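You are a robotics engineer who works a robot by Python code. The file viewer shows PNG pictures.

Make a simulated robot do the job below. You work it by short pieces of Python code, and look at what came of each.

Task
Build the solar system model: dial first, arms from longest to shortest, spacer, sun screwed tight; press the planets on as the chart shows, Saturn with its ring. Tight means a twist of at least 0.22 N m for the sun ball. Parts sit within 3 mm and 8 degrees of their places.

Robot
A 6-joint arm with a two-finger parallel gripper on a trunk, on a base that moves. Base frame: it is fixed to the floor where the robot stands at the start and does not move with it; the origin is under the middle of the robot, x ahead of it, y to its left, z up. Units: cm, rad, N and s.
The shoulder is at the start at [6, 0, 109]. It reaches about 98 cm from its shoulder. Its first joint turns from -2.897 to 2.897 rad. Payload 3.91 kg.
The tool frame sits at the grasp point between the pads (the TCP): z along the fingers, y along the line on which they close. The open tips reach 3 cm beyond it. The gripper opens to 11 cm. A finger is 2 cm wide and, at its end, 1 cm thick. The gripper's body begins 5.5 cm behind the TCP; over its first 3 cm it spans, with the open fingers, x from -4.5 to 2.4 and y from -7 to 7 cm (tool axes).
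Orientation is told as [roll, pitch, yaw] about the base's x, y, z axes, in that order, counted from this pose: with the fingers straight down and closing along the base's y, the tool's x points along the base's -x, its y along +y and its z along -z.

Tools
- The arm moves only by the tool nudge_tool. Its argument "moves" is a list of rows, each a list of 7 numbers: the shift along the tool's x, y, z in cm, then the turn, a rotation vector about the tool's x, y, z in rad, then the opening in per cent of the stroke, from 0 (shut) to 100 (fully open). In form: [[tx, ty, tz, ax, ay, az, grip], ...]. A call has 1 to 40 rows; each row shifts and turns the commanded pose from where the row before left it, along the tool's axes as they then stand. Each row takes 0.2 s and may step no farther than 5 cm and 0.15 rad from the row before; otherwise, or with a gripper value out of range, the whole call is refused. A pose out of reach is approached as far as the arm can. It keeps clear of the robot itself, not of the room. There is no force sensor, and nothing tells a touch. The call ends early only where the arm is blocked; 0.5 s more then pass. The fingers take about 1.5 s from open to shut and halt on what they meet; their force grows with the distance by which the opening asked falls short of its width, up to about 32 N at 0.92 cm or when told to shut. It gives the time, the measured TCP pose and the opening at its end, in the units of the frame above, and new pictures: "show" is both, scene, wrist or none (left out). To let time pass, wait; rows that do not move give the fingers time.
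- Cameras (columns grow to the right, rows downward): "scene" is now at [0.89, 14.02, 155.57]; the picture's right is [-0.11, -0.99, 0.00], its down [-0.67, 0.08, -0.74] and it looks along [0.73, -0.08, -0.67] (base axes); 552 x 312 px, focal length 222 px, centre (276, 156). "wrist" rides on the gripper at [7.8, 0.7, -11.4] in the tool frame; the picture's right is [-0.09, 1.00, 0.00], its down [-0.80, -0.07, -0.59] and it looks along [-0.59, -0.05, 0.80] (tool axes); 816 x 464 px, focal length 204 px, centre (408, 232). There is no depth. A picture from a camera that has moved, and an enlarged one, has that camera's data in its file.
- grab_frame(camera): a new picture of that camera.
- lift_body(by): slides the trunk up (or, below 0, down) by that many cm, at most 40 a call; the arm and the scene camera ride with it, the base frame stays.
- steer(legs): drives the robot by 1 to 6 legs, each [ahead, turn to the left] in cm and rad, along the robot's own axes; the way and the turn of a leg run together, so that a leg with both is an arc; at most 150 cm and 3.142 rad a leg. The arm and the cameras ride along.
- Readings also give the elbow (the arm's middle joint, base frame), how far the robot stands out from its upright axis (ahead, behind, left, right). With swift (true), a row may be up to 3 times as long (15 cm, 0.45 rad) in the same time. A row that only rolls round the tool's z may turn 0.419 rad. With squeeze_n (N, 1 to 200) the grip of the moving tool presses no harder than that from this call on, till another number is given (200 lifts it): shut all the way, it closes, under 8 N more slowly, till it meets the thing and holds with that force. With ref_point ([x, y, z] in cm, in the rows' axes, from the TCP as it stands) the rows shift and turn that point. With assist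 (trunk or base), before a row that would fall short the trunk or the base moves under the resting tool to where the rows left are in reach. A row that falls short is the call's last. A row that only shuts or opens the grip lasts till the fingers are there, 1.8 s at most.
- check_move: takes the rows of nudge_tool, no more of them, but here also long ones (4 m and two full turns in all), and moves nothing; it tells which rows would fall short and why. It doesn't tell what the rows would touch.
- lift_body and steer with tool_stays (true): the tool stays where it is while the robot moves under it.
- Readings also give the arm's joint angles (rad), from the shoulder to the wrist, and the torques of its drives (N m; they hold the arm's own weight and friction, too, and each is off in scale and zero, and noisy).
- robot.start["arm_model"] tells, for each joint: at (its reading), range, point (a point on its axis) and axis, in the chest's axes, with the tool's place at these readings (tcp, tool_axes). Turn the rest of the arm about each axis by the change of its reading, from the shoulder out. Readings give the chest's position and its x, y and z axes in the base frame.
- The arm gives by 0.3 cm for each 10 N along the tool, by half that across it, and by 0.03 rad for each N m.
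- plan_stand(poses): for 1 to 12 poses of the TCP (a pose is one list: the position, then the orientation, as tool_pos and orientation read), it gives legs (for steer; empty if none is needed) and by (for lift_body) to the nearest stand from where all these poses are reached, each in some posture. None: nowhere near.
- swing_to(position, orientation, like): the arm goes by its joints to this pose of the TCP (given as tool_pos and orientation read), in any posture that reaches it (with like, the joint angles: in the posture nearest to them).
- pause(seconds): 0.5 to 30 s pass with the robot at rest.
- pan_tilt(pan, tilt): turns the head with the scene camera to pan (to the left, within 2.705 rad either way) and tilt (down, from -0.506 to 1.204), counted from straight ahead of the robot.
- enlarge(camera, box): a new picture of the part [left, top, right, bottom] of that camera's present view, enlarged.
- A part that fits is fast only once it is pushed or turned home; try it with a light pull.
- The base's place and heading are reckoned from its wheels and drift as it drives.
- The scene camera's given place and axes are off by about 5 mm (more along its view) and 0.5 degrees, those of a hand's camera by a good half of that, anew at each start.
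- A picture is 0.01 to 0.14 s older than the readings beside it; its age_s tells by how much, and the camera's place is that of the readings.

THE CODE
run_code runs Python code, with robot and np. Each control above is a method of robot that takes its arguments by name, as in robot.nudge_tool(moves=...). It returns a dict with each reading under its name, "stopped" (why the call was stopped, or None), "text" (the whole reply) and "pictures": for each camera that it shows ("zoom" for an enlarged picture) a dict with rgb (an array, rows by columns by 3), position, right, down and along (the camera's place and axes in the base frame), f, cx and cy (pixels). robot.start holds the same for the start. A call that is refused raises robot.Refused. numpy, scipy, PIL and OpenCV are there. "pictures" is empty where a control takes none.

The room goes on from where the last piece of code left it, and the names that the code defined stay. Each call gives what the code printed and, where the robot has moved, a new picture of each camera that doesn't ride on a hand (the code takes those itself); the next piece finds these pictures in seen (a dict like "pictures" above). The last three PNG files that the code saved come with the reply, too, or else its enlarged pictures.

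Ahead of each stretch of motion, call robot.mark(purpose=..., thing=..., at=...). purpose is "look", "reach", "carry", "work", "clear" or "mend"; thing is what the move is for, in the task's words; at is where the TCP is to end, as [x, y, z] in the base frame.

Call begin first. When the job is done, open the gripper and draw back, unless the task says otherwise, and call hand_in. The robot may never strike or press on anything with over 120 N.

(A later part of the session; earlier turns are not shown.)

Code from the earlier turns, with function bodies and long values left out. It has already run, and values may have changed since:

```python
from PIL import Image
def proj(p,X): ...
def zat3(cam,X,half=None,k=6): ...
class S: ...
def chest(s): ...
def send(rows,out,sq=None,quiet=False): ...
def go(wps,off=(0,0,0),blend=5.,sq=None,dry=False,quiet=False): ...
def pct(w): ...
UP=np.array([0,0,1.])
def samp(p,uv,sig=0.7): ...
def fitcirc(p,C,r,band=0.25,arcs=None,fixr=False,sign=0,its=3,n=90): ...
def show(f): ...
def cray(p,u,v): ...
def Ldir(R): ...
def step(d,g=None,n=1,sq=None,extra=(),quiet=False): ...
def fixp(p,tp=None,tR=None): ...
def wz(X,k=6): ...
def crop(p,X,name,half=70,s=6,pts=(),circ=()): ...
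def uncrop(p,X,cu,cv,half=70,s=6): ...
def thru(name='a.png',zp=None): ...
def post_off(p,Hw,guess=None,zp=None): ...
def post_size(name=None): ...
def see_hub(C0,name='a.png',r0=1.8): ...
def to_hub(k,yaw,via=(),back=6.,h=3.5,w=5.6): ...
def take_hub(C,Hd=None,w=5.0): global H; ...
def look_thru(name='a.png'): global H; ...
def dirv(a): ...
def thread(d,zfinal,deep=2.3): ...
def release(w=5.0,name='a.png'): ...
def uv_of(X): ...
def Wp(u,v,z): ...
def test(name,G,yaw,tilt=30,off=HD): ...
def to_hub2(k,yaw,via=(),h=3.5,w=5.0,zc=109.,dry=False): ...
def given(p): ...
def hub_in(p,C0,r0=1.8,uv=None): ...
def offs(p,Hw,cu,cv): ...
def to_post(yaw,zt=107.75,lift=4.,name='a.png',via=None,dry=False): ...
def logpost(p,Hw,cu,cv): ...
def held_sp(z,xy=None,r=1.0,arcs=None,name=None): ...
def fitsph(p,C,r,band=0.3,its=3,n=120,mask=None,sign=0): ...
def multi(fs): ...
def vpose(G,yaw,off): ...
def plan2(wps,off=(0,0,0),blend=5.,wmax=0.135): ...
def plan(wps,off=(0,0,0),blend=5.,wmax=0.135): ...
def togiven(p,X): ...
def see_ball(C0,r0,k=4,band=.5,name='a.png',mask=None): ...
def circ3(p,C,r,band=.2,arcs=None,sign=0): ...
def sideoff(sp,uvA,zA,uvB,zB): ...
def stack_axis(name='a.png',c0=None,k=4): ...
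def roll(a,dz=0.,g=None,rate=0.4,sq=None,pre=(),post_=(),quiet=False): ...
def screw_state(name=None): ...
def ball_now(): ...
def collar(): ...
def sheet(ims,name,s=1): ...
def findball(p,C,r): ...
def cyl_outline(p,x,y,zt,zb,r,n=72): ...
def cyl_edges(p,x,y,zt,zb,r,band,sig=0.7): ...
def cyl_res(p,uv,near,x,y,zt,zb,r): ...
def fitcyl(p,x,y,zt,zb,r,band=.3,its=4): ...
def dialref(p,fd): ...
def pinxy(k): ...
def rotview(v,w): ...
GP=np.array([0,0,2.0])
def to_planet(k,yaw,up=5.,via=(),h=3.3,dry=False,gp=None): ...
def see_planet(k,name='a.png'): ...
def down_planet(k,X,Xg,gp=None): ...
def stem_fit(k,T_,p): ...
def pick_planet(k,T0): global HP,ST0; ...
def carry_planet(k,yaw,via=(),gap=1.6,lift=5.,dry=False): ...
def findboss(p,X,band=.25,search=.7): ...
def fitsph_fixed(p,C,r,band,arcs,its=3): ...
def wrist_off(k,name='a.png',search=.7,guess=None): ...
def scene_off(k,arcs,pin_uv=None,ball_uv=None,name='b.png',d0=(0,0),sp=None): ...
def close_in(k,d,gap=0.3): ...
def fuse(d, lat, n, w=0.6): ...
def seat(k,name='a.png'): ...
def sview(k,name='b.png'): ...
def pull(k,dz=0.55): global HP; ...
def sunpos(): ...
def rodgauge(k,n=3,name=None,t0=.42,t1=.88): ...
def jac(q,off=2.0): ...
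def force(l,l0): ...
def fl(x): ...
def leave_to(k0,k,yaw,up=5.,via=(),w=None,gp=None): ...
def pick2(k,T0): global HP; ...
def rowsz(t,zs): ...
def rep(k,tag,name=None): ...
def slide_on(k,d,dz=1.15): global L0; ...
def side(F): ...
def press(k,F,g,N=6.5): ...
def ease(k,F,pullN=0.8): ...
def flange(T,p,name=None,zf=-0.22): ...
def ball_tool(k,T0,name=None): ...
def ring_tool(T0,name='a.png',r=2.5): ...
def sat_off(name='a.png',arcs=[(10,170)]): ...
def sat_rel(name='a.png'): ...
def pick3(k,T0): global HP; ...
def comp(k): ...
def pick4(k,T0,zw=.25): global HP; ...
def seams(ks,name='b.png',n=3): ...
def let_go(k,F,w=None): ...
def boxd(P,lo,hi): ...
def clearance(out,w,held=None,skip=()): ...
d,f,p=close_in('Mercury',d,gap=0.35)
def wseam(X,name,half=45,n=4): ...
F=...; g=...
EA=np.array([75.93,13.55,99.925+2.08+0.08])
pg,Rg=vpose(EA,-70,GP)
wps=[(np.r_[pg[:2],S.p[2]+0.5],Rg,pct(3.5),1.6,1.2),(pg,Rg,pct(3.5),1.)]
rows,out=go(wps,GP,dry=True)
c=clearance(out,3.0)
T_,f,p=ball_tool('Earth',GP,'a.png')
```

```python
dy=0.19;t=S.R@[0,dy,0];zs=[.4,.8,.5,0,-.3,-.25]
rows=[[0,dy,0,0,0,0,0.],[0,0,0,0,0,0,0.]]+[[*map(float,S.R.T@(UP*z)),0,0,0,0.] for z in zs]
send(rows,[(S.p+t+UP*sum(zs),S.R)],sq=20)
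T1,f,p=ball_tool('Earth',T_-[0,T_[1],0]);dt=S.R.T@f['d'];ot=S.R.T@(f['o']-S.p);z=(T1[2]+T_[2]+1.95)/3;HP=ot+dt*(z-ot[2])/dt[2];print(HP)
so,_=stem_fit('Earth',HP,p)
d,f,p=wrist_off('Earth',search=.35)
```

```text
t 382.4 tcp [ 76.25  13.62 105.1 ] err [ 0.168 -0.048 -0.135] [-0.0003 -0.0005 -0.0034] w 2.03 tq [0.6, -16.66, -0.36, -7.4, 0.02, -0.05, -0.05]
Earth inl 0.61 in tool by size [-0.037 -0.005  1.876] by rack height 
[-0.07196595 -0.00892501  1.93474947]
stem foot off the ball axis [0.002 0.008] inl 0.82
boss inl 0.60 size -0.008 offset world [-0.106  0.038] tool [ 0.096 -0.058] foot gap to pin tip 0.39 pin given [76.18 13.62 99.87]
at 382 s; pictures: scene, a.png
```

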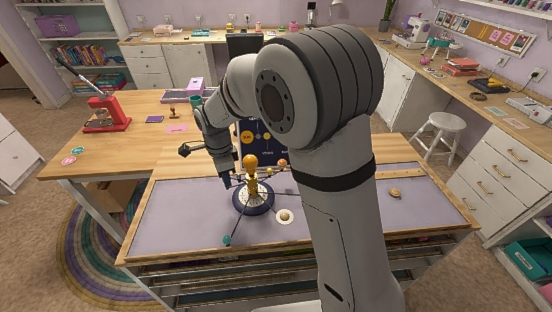

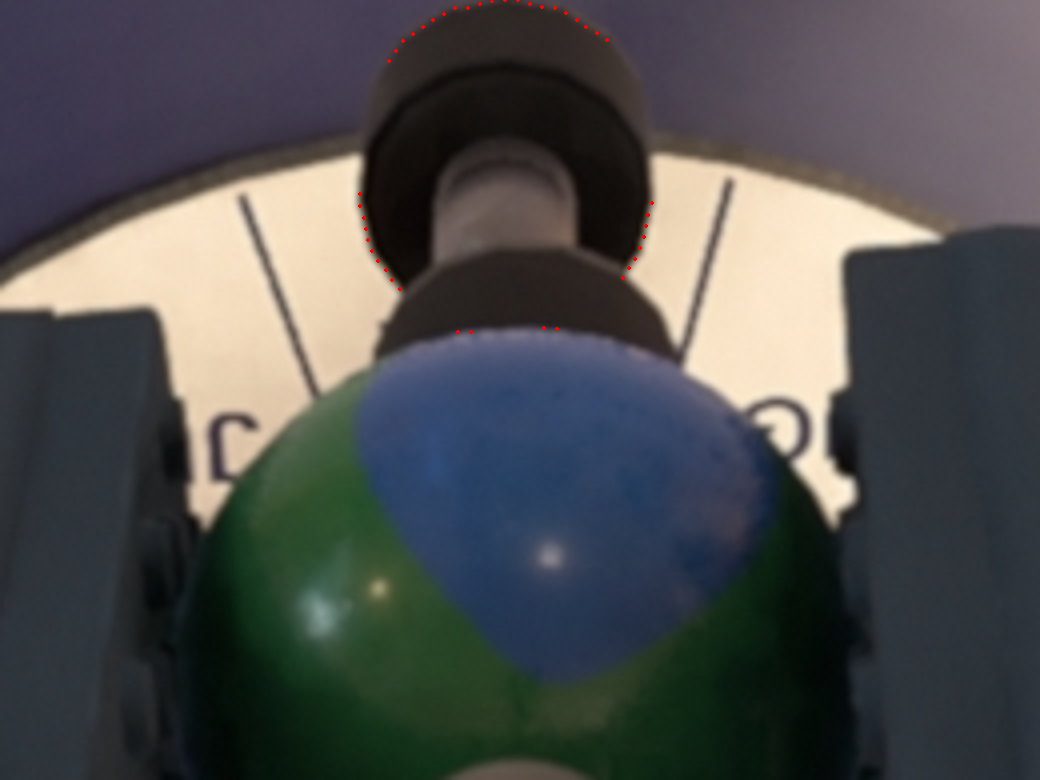

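```python
L0=S.log[-1];robot.mark(purpose='mend',thing='Earth',at=fl(S.p-UP*1.3))
rowsz(0.6*(d-0.02*S.R[:2,0]),[-.24,-.5,-.42]);F,g=rep('Earth','slid','a.png')
assert F[2]<6 and g<0.35
F,g=press('Earth',F,min(g,0.15),7.5)
assert g<0.04 and F[2]>4
dz=0.031*(F[2]+1.0);rowsz(side(F),[.6*dz,.4*dz]);F,g=rep('Earth','eased','c.png')
```

```text
slid t 383.4 cmd z 104.08 read z 103.94 F [-0.2 -0.2 -0. ] tq [0.49, -17.32, -0.22, -7.33, 0.01, -0.2, 0.0]
Earth inl 0.63 in tool by size [-0.045 -0.008  1.888] by rack height 
stem foot off the ball axis [ 0.123 -0.018] inl 0.87
SEAT gap foot-boss 0.11 side -0.03 boss inl 0.49 ball shift [-0. -0.  0.]
pressed t 384.0 cmd z 103.65 read z 103.83 F [-0.4 -0.5  5.3] tq [0.0, -14.85, -0.36, -5.82, -0.01, -0.29, 0.02]
Earth inl 0.60 in tool by size [-0.026 -0.008  1.852] by rack height 
stem foot off the ball axis [-0.005  0.014] inl 0.95
SEAT gap foot-boss -0.06 side 0.02 boss inl 0.47 ball shift [-0. -0.  0.]
eased t 384.5 cmd z 103.84 read z 103.80 F [ 0.  -2.4  1.2] tq [-0.69, -16.34, -0.19, -7.47, 0.34, -0.34, -0.04]
Earth inl 0.63 in tool by size [-0.028 -0.007  1.86 ] by rack height 
stem foot off the ball axis [-0.008  0.013] inl 0.95
SEAT gap foot-boss -0.07 side 0.02 boss inl 0.47 ball shift [-0. -0.  0.]
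at 385 s; pictures: scene, a.png, b.png, c.png
```

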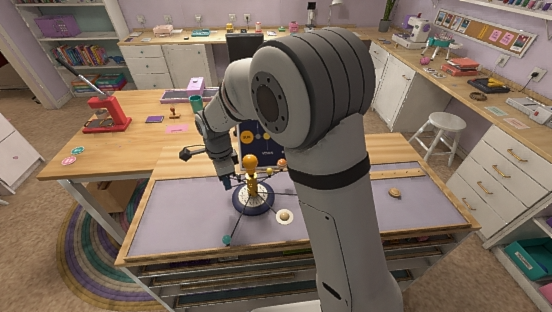

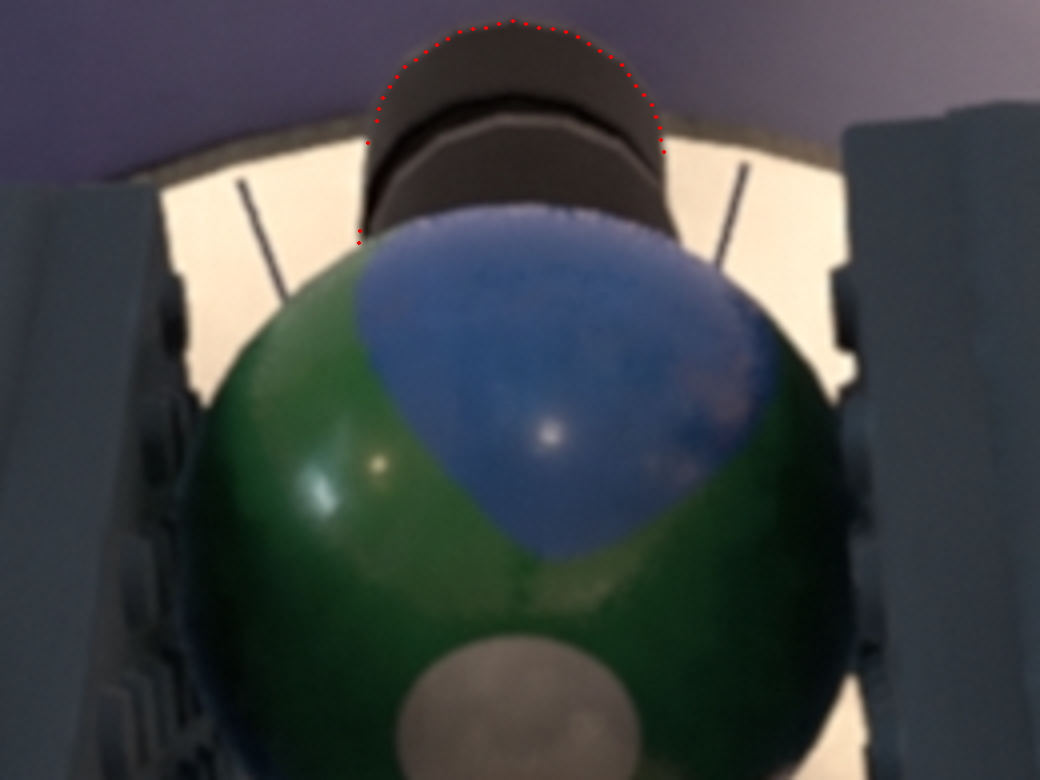

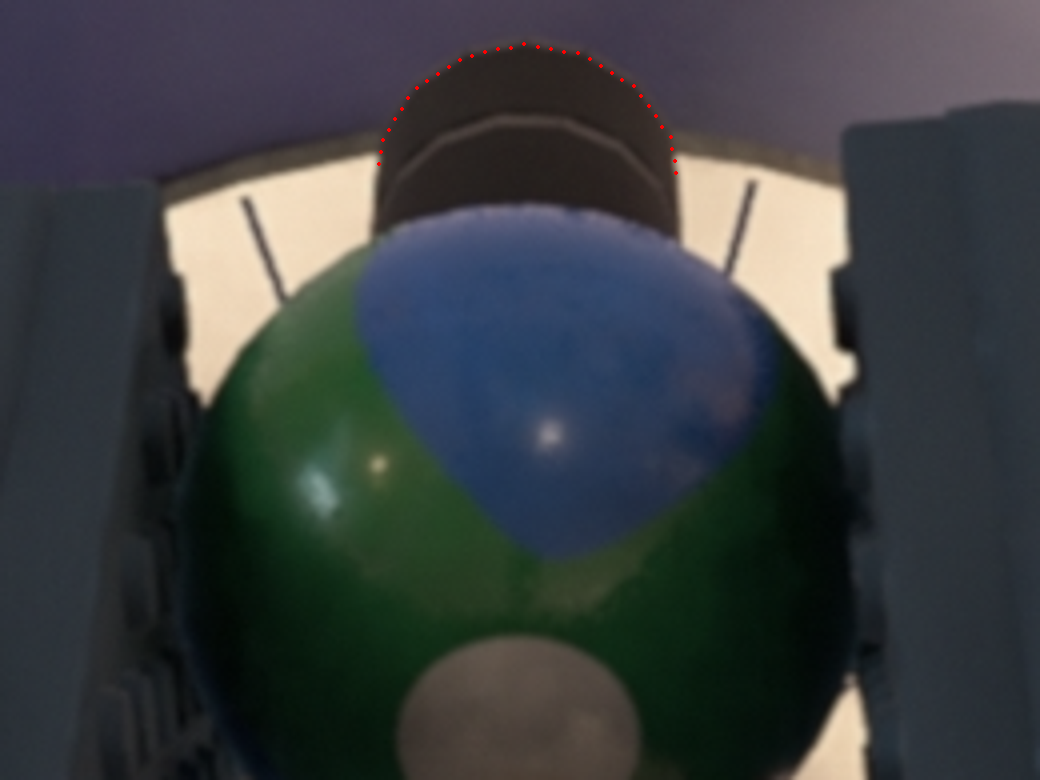

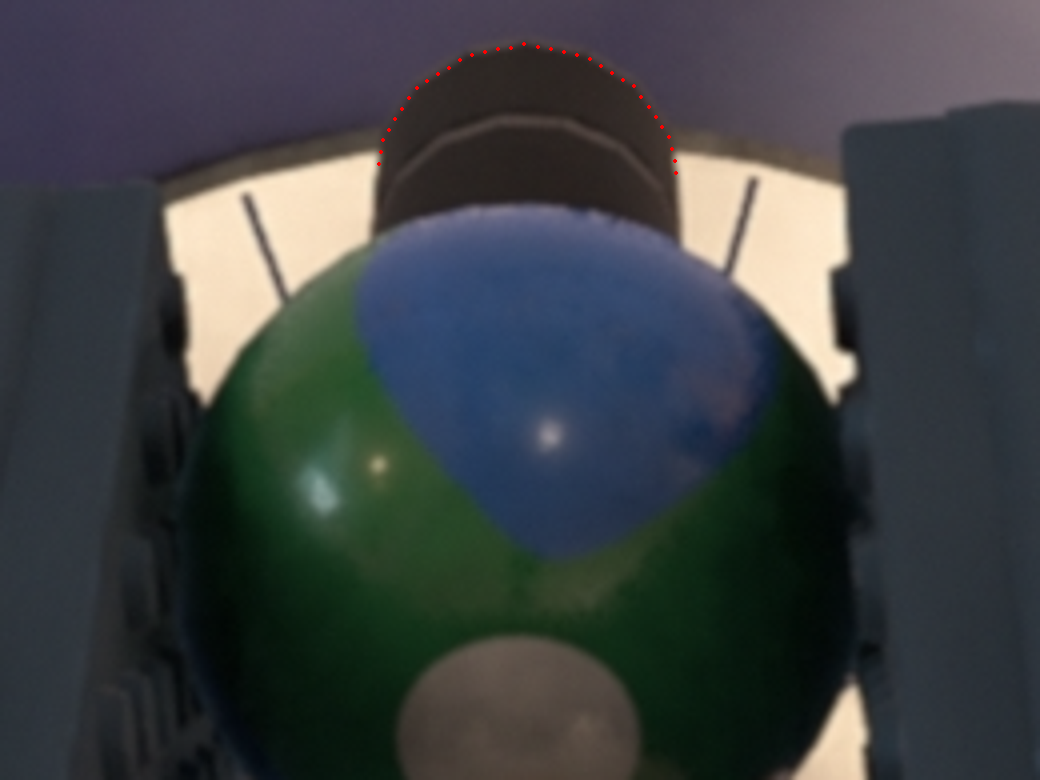

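```python
rowsz(side(F),[.09]);F,g=rep('Earth','pulled','a.png')
```

```text
pulled t 384.9 cmd z 103.93 read z 103.79 F [-2.3 -2.2 -0.3] tq [0.54, -16.98, -0.36, -8.82, 0.2, -0.73, -0.04]
Earth inl 0.65 in tool by size [-0.04  -0.007  1.881] by rack height 
stem foot off the ball axis [-0.009  0.011] inl 0.95
SEAT gap foot-boss -0.07 side 0.02 boss inl 0.47 ball shift [ 0. -0.  0.]
at 385 s; pictures: scene, a.png
```

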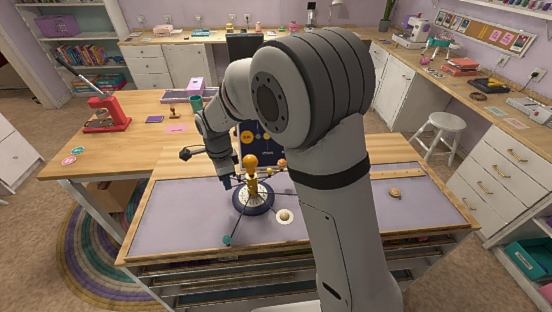

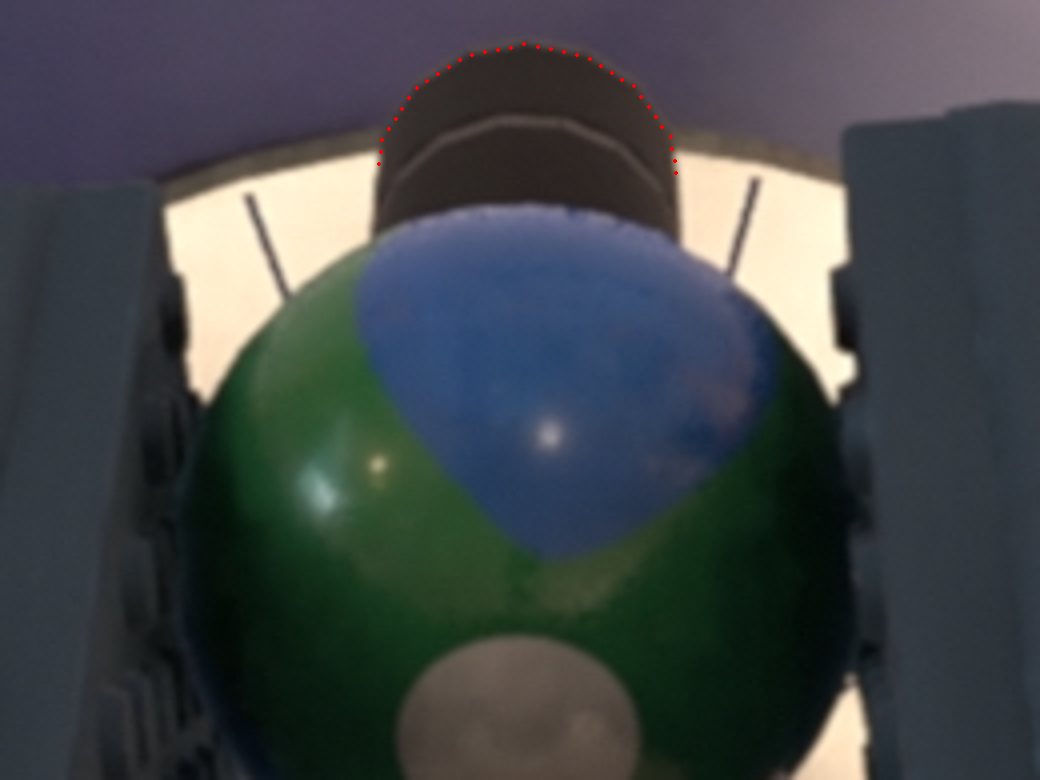

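```python
let_go('Earth',F);seat('Earth',None)
pe,Re=vpose(Wp(-5,19,116),-70,GP)
wps=[(S.p+4*UP,S.R,S.g,2.,1.8),(pe,Re,70.,4.)]
rows,out=go(wps,GP,dry=True);assert clearance(out,3.3)>0.3
robot.mark(purpose='clear',thing='solar system model',at=fl(pe))
send(rows,out,sq=200)
seams(['Uranus','Jupiter','Mars','Earth','Venus','Mercury'])
Image.fromarray(zat3('scene',Wp(-4,-5,98),k=3.6)['rgb']).resize((1380,780),Image.LANCZOS).save('a.png')
sp=zat3('scene',Wp(0,0,100),k=6);u,v=proj(sp,Wp(0,0,100));Image.fromarray(sp['rgb']).crop((int(u-130),0,int(u+130),312)).resize((780,936),Image.LANCZOS).save('c.png')
```

```text
t 386.0 tcp [ 76.11  13.9  103.69] err [ 0.094  0.279 -0.163] [-0.0037 -0.002  -0.0043] w 3.45 tq [0.58, -17.88, -0.4, -7.31, 0.08, 0.0, -0.08]
Earth inl 0.86 in tool by size [-0.171 -0.069  1.774] by rack height 
stem foot off the ball axis [0.015 0.005] inl 0.95
SEAT gap foot-boss -0.01 side 0.01 boss inl 0.50 ball shift [-0.2  -0.07  0.  ]
rows 8 ik err 0.00 limit margin 0.68 min j6 0.90 max dq 0.08 end q [-0.72  0.34  0.    1.52 -0.    1.28  1.98]
{'sun': np.float64(1.37), 'collar': np.float64(3.65), 'hub': np.float64(5.05), 'Mars': np.float64(2.59), 'Earth': np.float64(0.51), 'Mercury': np.float64(2.06), 'Venus': np.float64(10.19), 'Neptune': np.float64(26.5), 'Uranus': np.float64(12.67), 'Saturn': np.float64(14.77), 'Jupiter': np.float64(16.63)}
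t 388.0 tcp [ 69.49  23.05 117.81] err [ 0.093 -0.234 -0.194] [-0.0053 -0.006  -0.0056] w 7.7 tq [0.65, -18.01, -0.14, -8.39, 0.07, -0.06, -0.07]
Uranus light line at 0.02, darkest at 0.38, dark/base 0.92 boss [60.07  7.58 95.55] inl 0.49
Jupiter light line at -0.24, darkest at 0.06, dark/base 0.97 boss [90.2  -0.7  97.74] inl 0.32
Mars light line at 0.02, darkest at -0.12, dark/base 0.98 boss [80.94 17.22 98.83] inl 0.49
Earth light line at 0.00, darkest at 0.38, dark/base 0.95 boss [75.58 13.85 99.92] inl 0.56
Venus light line at 0.04, darkest at 0.20, dark/base 0.95 boss [ 82.82   1.74 101.02] inl 0.51
Mercury light line at 0.00, darkest at -0.16, dark/base 0.97 boss [ 77.58  10.25 102.11] inl 0.58
at 388 s; pictures: scene, b.png, a.png, c.png
```

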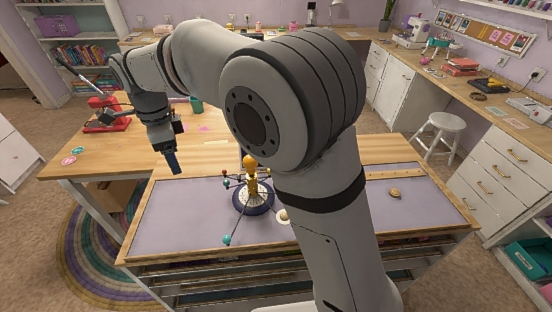

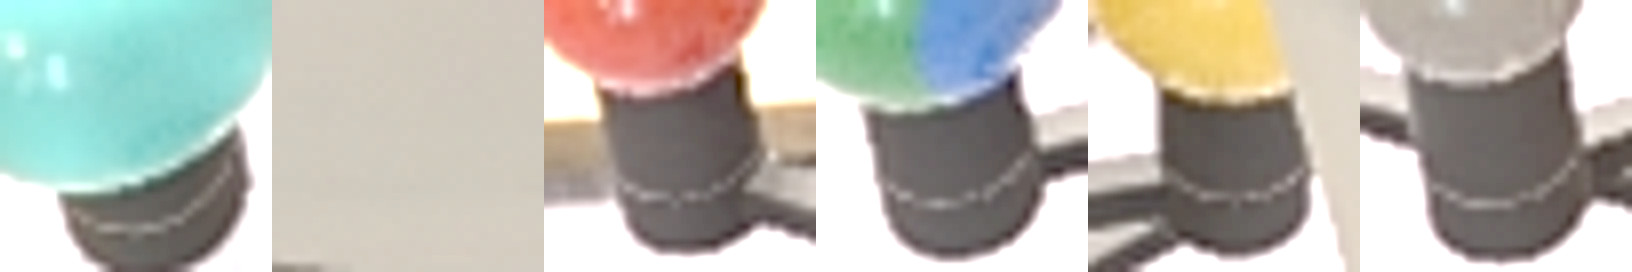

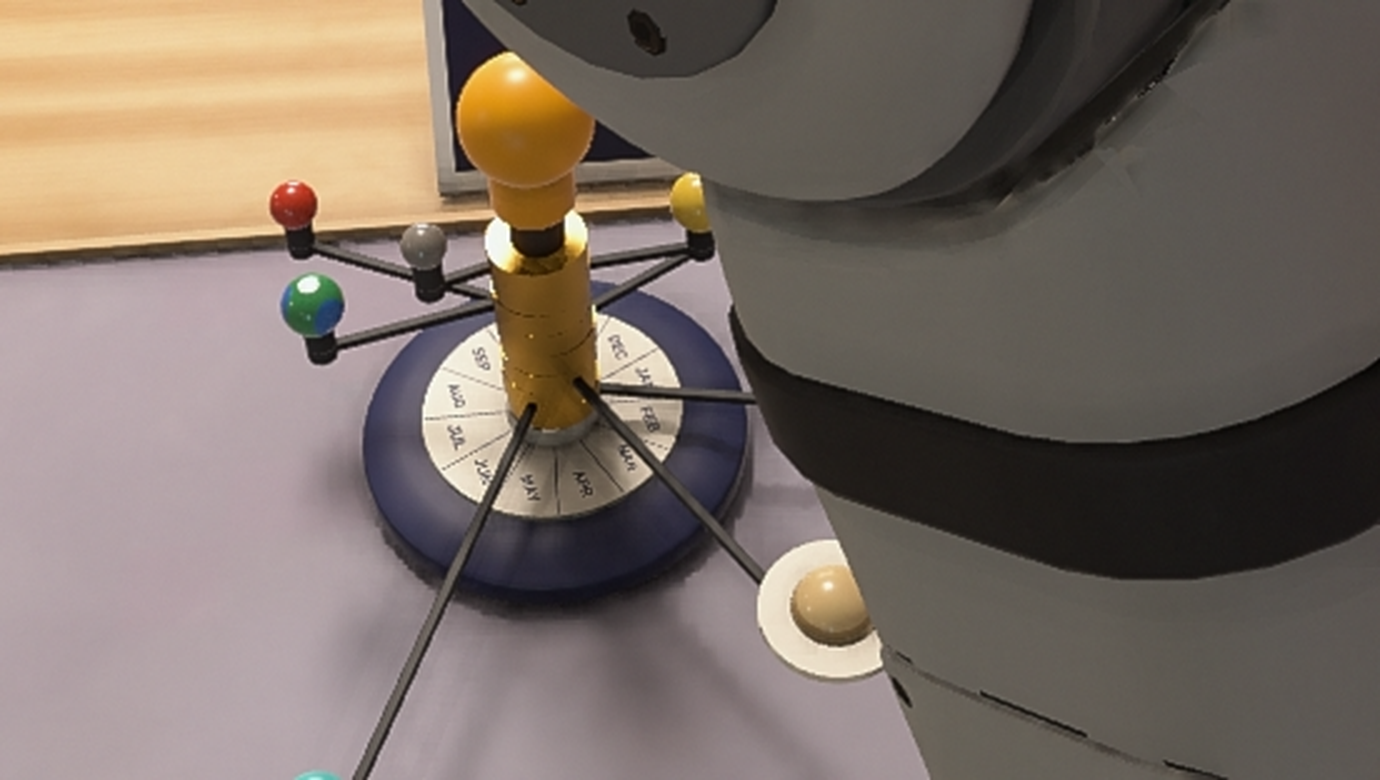

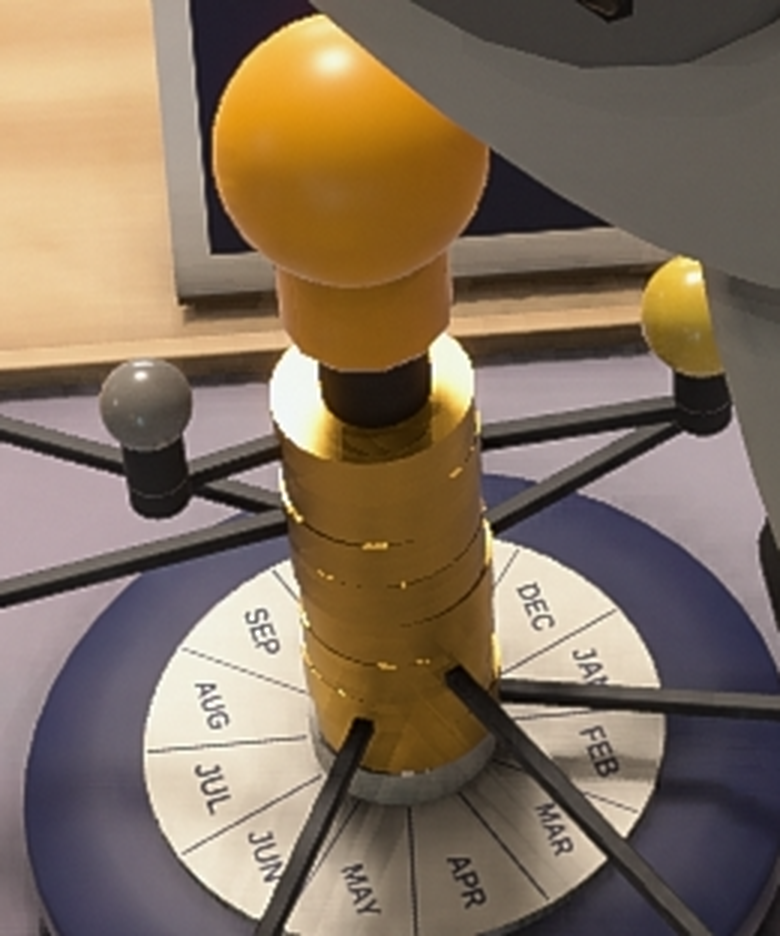

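Request:
hand_in()

```text
Handed in.
```

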